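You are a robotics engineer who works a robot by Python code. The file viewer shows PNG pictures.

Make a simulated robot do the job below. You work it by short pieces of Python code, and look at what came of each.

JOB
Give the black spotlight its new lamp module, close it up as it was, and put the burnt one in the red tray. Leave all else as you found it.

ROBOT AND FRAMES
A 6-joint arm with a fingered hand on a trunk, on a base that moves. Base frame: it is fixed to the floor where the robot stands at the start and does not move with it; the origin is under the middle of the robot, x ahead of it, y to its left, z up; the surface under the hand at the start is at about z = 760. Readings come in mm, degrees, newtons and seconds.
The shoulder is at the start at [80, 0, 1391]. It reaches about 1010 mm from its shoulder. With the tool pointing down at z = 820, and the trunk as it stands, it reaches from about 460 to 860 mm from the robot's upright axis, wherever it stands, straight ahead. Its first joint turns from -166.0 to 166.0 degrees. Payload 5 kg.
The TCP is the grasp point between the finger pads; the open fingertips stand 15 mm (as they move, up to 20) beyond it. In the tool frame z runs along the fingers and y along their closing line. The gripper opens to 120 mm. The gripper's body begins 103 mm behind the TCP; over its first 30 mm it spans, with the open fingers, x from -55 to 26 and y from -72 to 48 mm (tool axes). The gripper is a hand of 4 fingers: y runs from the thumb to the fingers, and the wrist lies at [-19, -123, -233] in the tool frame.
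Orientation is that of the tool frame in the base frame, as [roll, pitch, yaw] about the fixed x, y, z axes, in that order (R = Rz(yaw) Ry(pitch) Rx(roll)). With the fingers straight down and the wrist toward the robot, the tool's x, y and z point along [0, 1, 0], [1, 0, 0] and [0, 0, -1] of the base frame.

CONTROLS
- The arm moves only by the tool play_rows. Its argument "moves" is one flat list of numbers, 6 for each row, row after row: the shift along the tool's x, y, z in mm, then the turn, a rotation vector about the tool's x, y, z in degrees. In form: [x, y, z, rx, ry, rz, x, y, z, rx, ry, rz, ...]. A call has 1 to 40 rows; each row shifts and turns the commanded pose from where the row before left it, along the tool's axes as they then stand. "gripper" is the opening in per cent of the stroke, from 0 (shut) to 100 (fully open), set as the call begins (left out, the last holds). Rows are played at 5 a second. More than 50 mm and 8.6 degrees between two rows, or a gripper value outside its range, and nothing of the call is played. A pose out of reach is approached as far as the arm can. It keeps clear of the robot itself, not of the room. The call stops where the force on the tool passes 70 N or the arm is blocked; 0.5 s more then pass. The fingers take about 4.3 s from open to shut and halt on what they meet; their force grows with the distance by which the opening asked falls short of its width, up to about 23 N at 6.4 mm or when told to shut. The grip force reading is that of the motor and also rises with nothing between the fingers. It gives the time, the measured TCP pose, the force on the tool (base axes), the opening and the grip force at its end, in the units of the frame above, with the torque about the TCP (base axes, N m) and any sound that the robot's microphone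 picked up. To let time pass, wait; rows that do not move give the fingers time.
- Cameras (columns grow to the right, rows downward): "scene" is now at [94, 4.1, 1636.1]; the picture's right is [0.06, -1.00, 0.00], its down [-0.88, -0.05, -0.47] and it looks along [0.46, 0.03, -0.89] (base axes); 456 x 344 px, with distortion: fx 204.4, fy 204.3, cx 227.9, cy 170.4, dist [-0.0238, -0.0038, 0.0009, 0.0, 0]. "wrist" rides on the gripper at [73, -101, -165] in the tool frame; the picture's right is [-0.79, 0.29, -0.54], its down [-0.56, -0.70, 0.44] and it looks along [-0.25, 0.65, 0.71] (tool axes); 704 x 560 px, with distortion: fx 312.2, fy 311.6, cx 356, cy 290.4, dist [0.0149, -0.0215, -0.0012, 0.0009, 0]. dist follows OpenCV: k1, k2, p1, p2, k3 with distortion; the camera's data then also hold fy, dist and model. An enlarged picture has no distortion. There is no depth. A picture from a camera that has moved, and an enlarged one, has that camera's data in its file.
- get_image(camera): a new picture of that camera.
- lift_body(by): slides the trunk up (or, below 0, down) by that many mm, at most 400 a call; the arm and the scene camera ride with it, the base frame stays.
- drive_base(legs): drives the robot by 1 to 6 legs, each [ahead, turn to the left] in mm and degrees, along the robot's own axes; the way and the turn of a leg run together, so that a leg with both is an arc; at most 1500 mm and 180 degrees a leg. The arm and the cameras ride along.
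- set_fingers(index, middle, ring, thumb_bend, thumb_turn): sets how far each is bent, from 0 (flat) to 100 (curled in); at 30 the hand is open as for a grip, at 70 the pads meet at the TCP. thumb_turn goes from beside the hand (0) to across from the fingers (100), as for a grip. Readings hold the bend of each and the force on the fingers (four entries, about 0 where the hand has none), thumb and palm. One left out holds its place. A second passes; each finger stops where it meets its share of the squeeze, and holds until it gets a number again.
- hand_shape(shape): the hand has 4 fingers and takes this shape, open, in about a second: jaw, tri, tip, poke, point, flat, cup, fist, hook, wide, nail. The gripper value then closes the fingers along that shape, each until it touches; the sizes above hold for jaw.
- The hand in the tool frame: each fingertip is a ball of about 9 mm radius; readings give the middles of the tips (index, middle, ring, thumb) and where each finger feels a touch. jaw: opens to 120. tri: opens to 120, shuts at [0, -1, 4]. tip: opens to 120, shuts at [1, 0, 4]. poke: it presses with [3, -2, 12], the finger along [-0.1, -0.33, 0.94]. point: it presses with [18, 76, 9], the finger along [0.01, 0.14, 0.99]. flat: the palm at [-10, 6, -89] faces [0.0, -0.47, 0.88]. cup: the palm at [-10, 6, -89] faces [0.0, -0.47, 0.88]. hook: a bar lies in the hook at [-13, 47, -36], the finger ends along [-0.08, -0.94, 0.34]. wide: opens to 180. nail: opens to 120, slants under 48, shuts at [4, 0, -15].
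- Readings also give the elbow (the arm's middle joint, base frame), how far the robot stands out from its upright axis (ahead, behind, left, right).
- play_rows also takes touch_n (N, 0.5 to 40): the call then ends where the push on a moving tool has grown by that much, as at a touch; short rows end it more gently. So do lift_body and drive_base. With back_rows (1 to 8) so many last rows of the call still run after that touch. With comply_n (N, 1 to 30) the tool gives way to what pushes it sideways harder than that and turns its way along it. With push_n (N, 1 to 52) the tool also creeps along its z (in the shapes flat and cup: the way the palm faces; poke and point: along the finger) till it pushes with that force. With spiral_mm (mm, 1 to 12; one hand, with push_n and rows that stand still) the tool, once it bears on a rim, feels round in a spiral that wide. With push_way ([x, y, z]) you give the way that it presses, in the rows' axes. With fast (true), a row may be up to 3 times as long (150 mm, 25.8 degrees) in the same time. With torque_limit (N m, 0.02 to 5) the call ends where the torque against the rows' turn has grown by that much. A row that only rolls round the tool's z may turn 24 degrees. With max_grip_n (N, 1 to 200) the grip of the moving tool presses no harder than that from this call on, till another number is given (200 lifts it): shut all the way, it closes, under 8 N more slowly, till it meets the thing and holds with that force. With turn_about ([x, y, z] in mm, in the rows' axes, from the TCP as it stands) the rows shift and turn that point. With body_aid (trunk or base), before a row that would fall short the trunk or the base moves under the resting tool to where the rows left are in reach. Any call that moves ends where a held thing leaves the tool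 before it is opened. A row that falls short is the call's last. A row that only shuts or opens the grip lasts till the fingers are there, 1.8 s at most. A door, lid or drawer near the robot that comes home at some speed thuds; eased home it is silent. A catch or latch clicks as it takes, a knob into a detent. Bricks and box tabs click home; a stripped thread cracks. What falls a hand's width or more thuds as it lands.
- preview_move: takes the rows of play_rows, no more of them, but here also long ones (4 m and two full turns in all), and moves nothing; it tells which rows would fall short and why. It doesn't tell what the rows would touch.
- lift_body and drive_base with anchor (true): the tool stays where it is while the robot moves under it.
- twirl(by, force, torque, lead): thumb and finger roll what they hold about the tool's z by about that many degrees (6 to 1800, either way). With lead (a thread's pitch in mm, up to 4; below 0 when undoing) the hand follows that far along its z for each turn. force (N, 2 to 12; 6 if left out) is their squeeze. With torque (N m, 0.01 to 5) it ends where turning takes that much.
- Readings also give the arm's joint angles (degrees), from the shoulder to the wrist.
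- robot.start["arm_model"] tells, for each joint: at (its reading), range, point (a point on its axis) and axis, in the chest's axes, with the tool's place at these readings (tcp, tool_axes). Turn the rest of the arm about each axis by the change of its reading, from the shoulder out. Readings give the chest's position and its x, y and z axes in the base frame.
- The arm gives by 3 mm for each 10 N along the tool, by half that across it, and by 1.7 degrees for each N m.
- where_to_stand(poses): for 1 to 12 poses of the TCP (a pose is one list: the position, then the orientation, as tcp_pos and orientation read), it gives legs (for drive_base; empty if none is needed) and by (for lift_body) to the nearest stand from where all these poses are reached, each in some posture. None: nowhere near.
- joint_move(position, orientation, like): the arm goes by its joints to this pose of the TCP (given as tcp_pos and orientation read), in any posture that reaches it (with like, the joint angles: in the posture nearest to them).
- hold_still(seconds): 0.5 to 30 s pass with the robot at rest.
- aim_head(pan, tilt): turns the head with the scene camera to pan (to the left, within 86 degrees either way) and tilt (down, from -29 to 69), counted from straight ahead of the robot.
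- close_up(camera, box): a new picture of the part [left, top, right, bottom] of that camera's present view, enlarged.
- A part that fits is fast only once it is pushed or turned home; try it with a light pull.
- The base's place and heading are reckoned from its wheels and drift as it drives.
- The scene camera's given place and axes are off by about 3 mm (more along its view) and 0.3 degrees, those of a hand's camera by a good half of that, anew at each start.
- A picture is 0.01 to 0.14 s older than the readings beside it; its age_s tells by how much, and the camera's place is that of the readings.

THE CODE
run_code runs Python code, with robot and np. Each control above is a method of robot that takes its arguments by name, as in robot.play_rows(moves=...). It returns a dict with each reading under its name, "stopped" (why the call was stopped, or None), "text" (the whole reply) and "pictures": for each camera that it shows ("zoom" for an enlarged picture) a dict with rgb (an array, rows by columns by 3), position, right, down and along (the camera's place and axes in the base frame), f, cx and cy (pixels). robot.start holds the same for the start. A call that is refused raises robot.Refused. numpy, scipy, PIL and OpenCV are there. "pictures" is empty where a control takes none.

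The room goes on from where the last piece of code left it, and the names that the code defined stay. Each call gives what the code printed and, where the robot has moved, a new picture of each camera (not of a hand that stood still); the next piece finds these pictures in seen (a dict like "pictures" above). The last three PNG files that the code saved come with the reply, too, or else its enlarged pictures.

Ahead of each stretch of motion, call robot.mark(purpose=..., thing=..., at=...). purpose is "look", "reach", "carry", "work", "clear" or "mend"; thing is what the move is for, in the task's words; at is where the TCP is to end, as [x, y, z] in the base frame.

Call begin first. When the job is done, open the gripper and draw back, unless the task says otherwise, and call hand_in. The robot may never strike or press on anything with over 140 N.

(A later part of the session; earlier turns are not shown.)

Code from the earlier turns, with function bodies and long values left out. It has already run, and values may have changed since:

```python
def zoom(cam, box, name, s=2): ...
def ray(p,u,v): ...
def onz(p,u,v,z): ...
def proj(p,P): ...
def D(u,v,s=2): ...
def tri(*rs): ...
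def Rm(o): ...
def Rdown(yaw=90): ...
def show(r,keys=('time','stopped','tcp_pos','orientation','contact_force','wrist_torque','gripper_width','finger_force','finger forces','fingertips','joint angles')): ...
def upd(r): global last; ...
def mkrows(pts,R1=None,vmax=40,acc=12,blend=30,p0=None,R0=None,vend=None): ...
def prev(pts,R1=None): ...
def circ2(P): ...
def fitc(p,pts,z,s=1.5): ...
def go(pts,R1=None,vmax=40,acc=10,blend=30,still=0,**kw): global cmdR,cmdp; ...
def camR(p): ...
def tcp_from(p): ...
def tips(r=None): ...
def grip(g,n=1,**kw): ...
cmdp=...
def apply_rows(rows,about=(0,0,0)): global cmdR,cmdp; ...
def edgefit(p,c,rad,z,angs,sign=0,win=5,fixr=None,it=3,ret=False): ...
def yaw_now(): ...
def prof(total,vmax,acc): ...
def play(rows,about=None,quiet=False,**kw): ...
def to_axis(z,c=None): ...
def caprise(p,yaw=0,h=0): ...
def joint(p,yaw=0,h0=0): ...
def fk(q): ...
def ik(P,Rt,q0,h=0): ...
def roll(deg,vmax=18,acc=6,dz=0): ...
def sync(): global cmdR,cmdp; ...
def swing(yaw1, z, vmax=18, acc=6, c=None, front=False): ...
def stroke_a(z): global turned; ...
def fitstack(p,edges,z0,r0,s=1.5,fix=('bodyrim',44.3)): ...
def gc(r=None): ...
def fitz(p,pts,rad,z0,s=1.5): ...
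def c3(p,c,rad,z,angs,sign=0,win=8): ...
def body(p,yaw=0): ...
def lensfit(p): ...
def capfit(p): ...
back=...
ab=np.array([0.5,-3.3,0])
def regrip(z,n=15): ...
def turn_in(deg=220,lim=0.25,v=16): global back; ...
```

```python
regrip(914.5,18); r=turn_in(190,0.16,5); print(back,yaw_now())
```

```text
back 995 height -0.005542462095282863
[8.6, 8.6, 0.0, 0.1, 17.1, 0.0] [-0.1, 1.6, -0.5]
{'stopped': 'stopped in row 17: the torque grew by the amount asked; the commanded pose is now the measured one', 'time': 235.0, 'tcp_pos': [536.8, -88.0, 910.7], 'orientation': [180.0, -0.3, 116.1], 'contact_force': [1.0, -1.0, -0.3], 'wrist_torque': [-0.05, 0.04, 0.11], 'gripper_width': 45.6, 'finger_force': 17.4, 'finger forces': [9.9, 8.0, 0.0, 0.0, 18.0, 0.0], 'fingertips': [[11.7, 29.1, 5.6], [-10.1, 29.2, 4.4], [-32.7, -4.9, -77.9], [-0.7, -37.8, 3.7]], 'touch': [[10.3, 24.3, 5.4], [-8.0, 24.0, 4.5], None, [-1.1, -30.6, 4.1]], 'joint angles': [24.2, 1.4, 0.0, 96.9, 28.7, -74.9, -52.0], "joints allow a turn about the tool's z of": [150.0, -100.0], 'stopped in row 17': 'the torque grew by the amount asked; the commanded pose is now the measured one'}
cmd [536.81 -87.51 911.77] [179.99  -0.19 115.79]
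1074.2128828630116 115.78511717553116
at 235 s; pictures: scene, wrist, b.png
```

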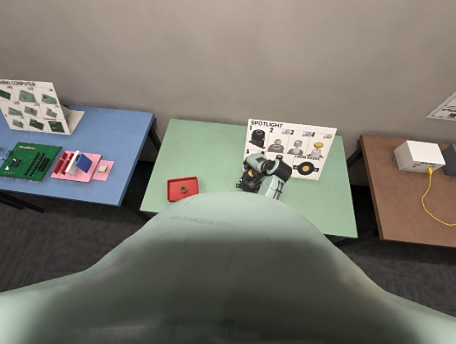

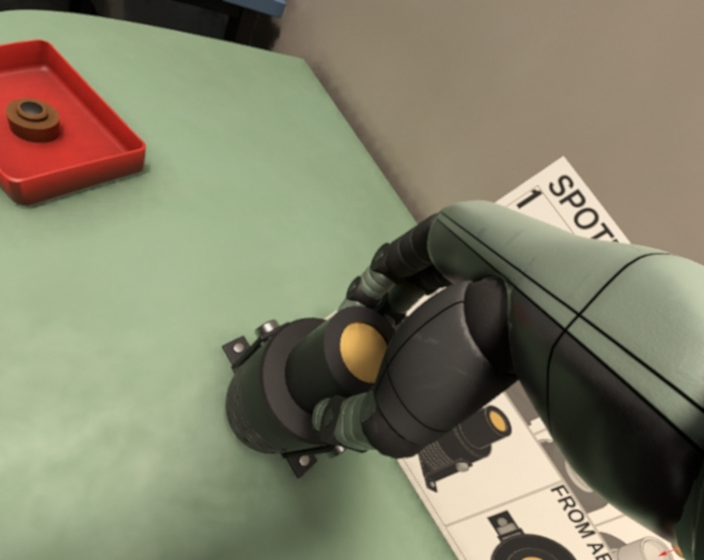

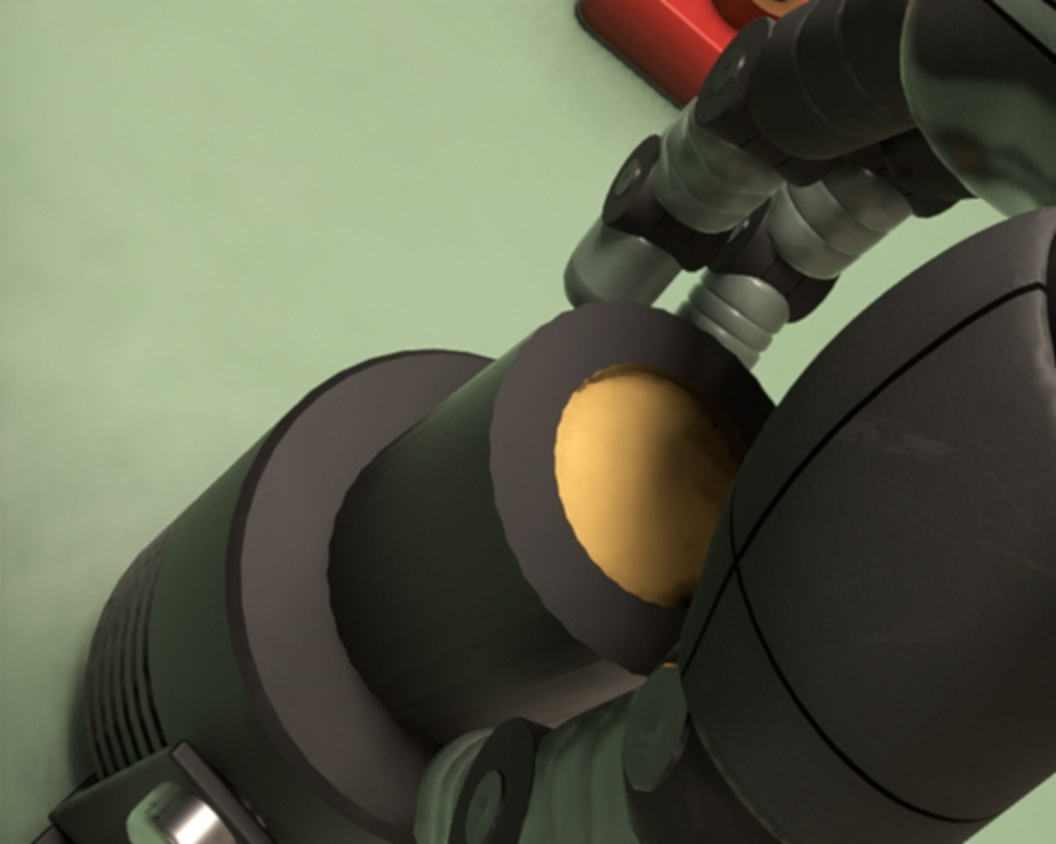

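```python
y0=yaw_now()
r=play([0,0,0,0,0,1.5]*10+[0]*12,about=ab,torque_limit=0.2)
if r['stopped']: sync()
back+=y0-yaw_now(); print(back)
p=zoom('wrist',[230,230,440,440],'a.png',1.5); print(joint(p,yaw_now()-90,-1)[0])
```

```text
{'stopped': 'stopped in row 10: the torque grew by the amount asked; the commanded pose is now the measured one', 'time': 238.6, 'tcp_pos': [538.0, -88.2, 912.3], 'orientation': [-179.7, 0.0, 104.1], 'contact_force': [-1.4, 0.3, 0.1], 'wrist_torque': [-0.01, 0.02, 0.28], 'gripper_width': 45.3, 'finger_force': 18.1, 'finger forces': [11.4, 7.3, 0.0, 0.1, 17.4, 0.1], 'fingertips': [[10.9, 29.7, 5.7], [-12.1, 29.0, 5.1], [-32.7, -4.9, -77.9], [-0.7, -37.8, 3.7]], 'touch': [[9.2, 23.6, 4.5], [-7.7, 23.7, 4.6], None, [-0.4, -30.7, 3.3]], 'joint angles': [21.8, -1.4, 0.0, 100.1, 22.1, -69.1, -38.3], "joints allow a turn about the tool's z of": [140.0, -110.0], 'stopped in row 10': 'the torque grew by the amount asked; the commanded pose is now the measured one'}
cmd [537.49 -88.07 912.15] [-179.83   -0.12  103.62]
1086.380584726692
[535.53 -89.93   0.25  -0.99  -1.73]
at 239 s; pictures: scene, wrist, a.png
```

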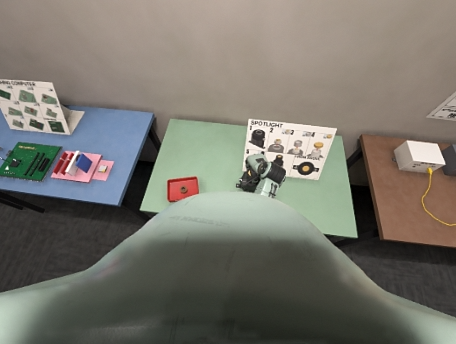

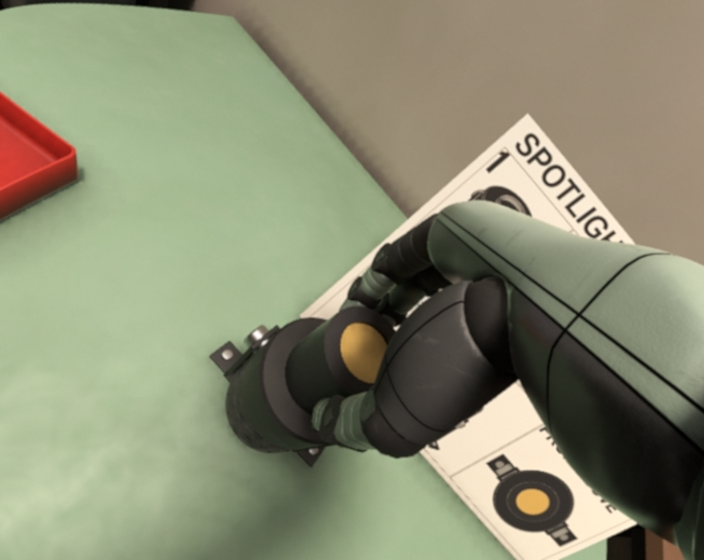

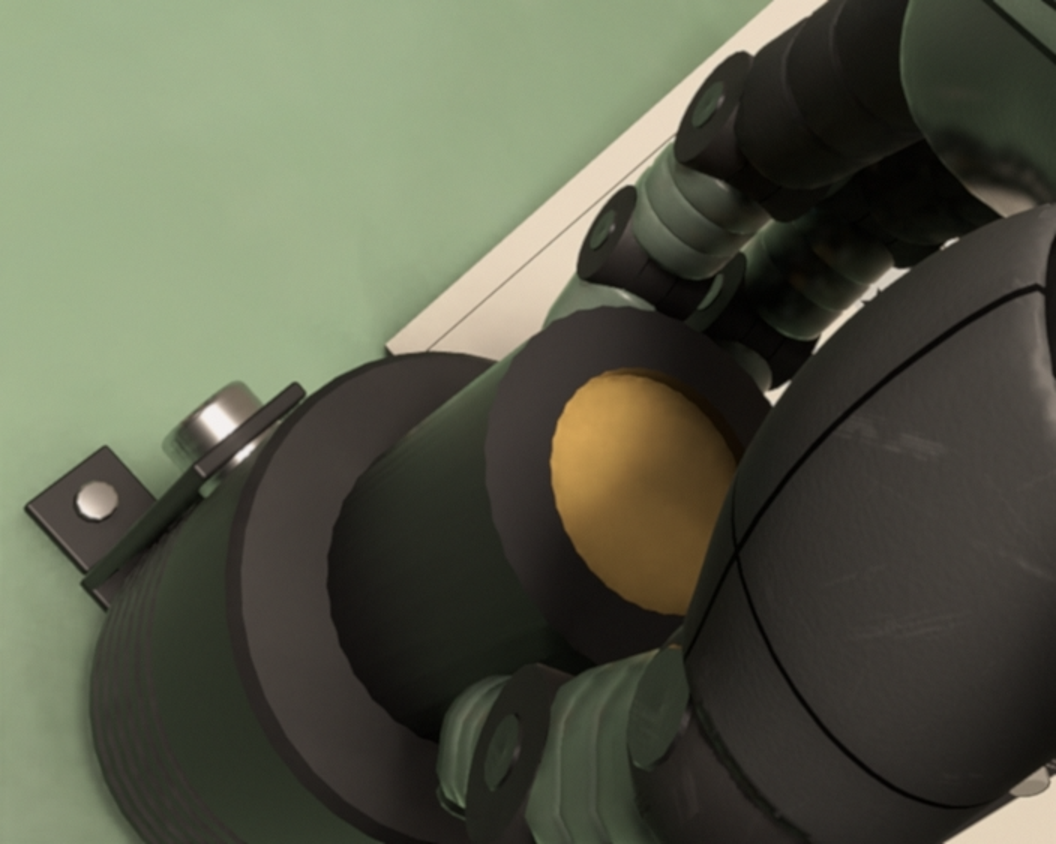

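```python
r=play([0,0,-1.5,0,0,0]*2+[0]*12)
held=r['mean force'][2]<-4
print('held',held)
if held:
    robot.mark(purpose='clear',thing='black spotlight',at=[540,90,1000])
    r=play([0]*6,gripper=66,quiet=True)
    r=go([[cmdp[0],cmdp[1],1000],[540,90,1000]],Rdown(),vmax=40,acc=8,blend=45,gripper=100)
    Wn=robot.get_image(camera='scene')['pictures']['scene']
    uv=proj(Wn,[534,-86,860])[0]
    S6=zoom('scene',[int(uv[0]-24),int(uv[1]-18),int(uv[0]+24),int(uv[1]+18)],'a.png')
    S7=zoom('scene',[140,100,340,240],'b.png')
```

```text
{'stopped': None, 'time': 239.5, 'tcp_pos': [537.9, -88.2, 912.8], 'orientation': [-179.7, -0.1, 104.1], 'contact_force': [-1.0, -0.4, -6.9], 'mean force': [-0.58, -0.29, -6.44], 'wrist_torque': [-0.03, 0.03, 0.31], 'gripper_width': 44.9, 'finger_force': 18.4, 'finger forces': [11.2, 7.5, 0.1, 0.0, 17.0, 0.0], 'fingertips': [[10.9, 29.7, 5.7], [-12.1, 29.0, 5.1], [-32.7, -4.9, -77.9], [-0.7, -37.8, 3.7]], 'touch': [[8.7, 24.5, 4.4], [-8.0, 24.5, 5.0], None, [-0.7, -30.8, 4.5]], 'joint angles': [21.8, -1.5, 0.0, 100.3, 22.1, -69.3, -38.3], "joints allow a turn about the tool's z of": [140.0, -100.0]}
held True
{'time': 244.1, 'stopped': None, 'tcp_pos': [539.3, 89.0, 998.7], 'orientation': [179.8, 0.2, 89.9], 'contact_force': [0.2, -0.4, -0.1], 'wrist_torque': [0.02, 0.01, 0.04], 'gripper_width': 112.4, 'finger_force': 0.0, 'finger forces': [0.0, 0.0, 0.1, 0.0, 0.1, 0.0], 'fingertips': [[11.8, 68.3, 4.2], [-10.6, 69.2, 3.9], [-33.1, -8.1, -65.7], [-0.8, -70.3, 1.7]], 'joint angles': [-11.9, -3.2, 0.0, 116.5, -7.5, -76.8, 11.3]}
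at 244 s; pictures: scene, wrist, a.png, b.png
```

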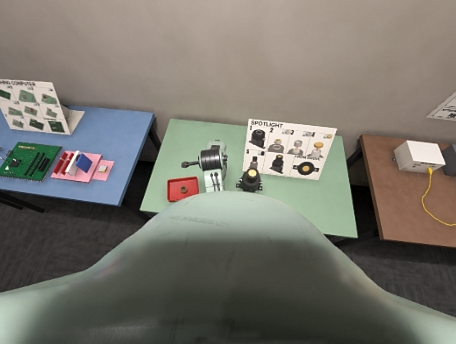

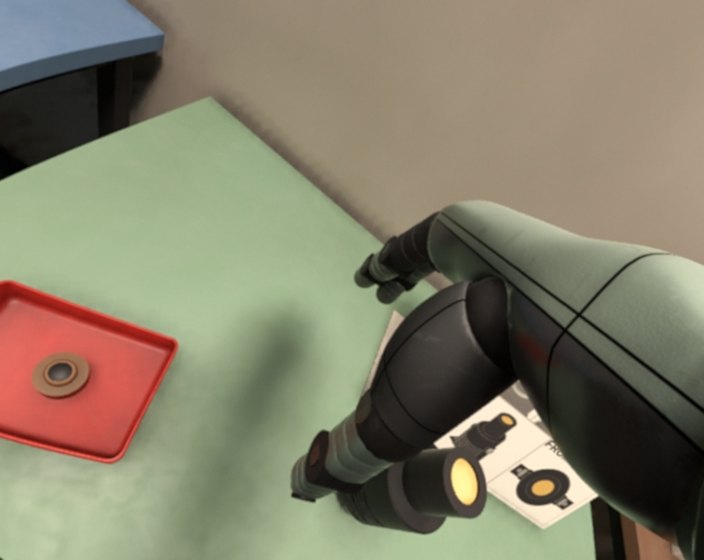

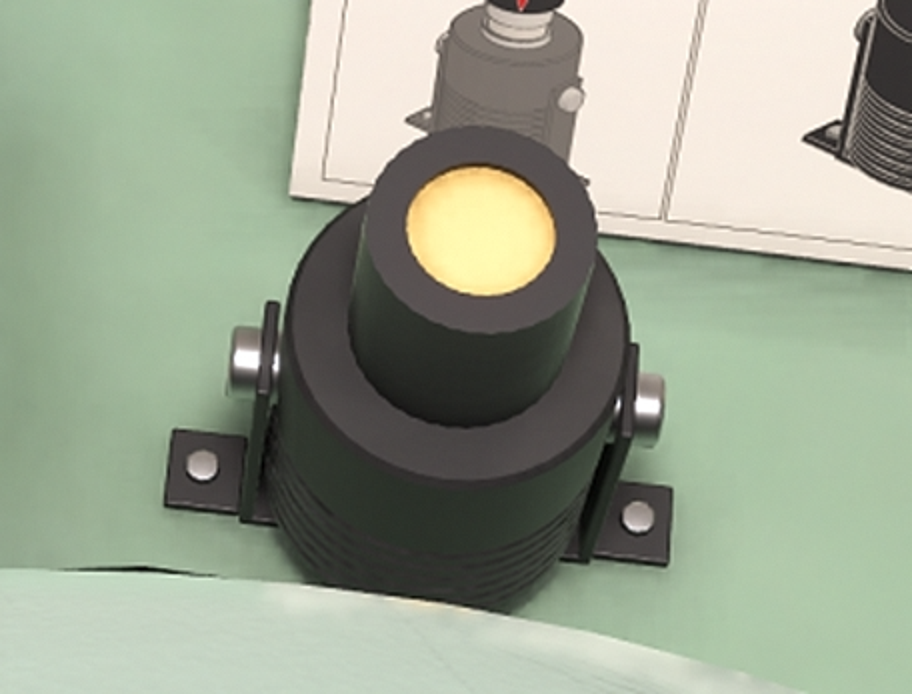

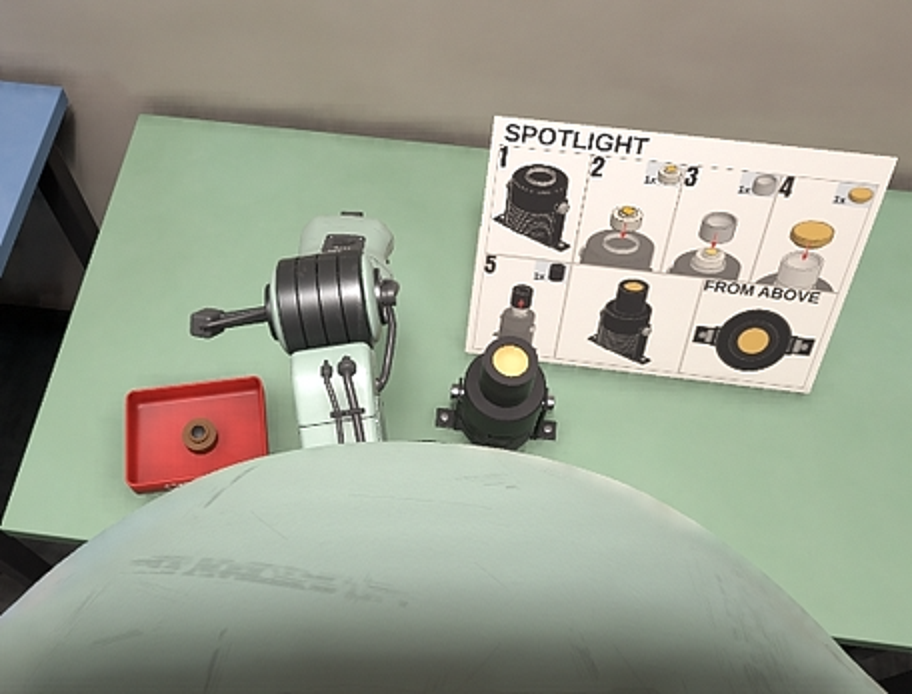

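Request:
hand_in()

```text
Handed in.
```

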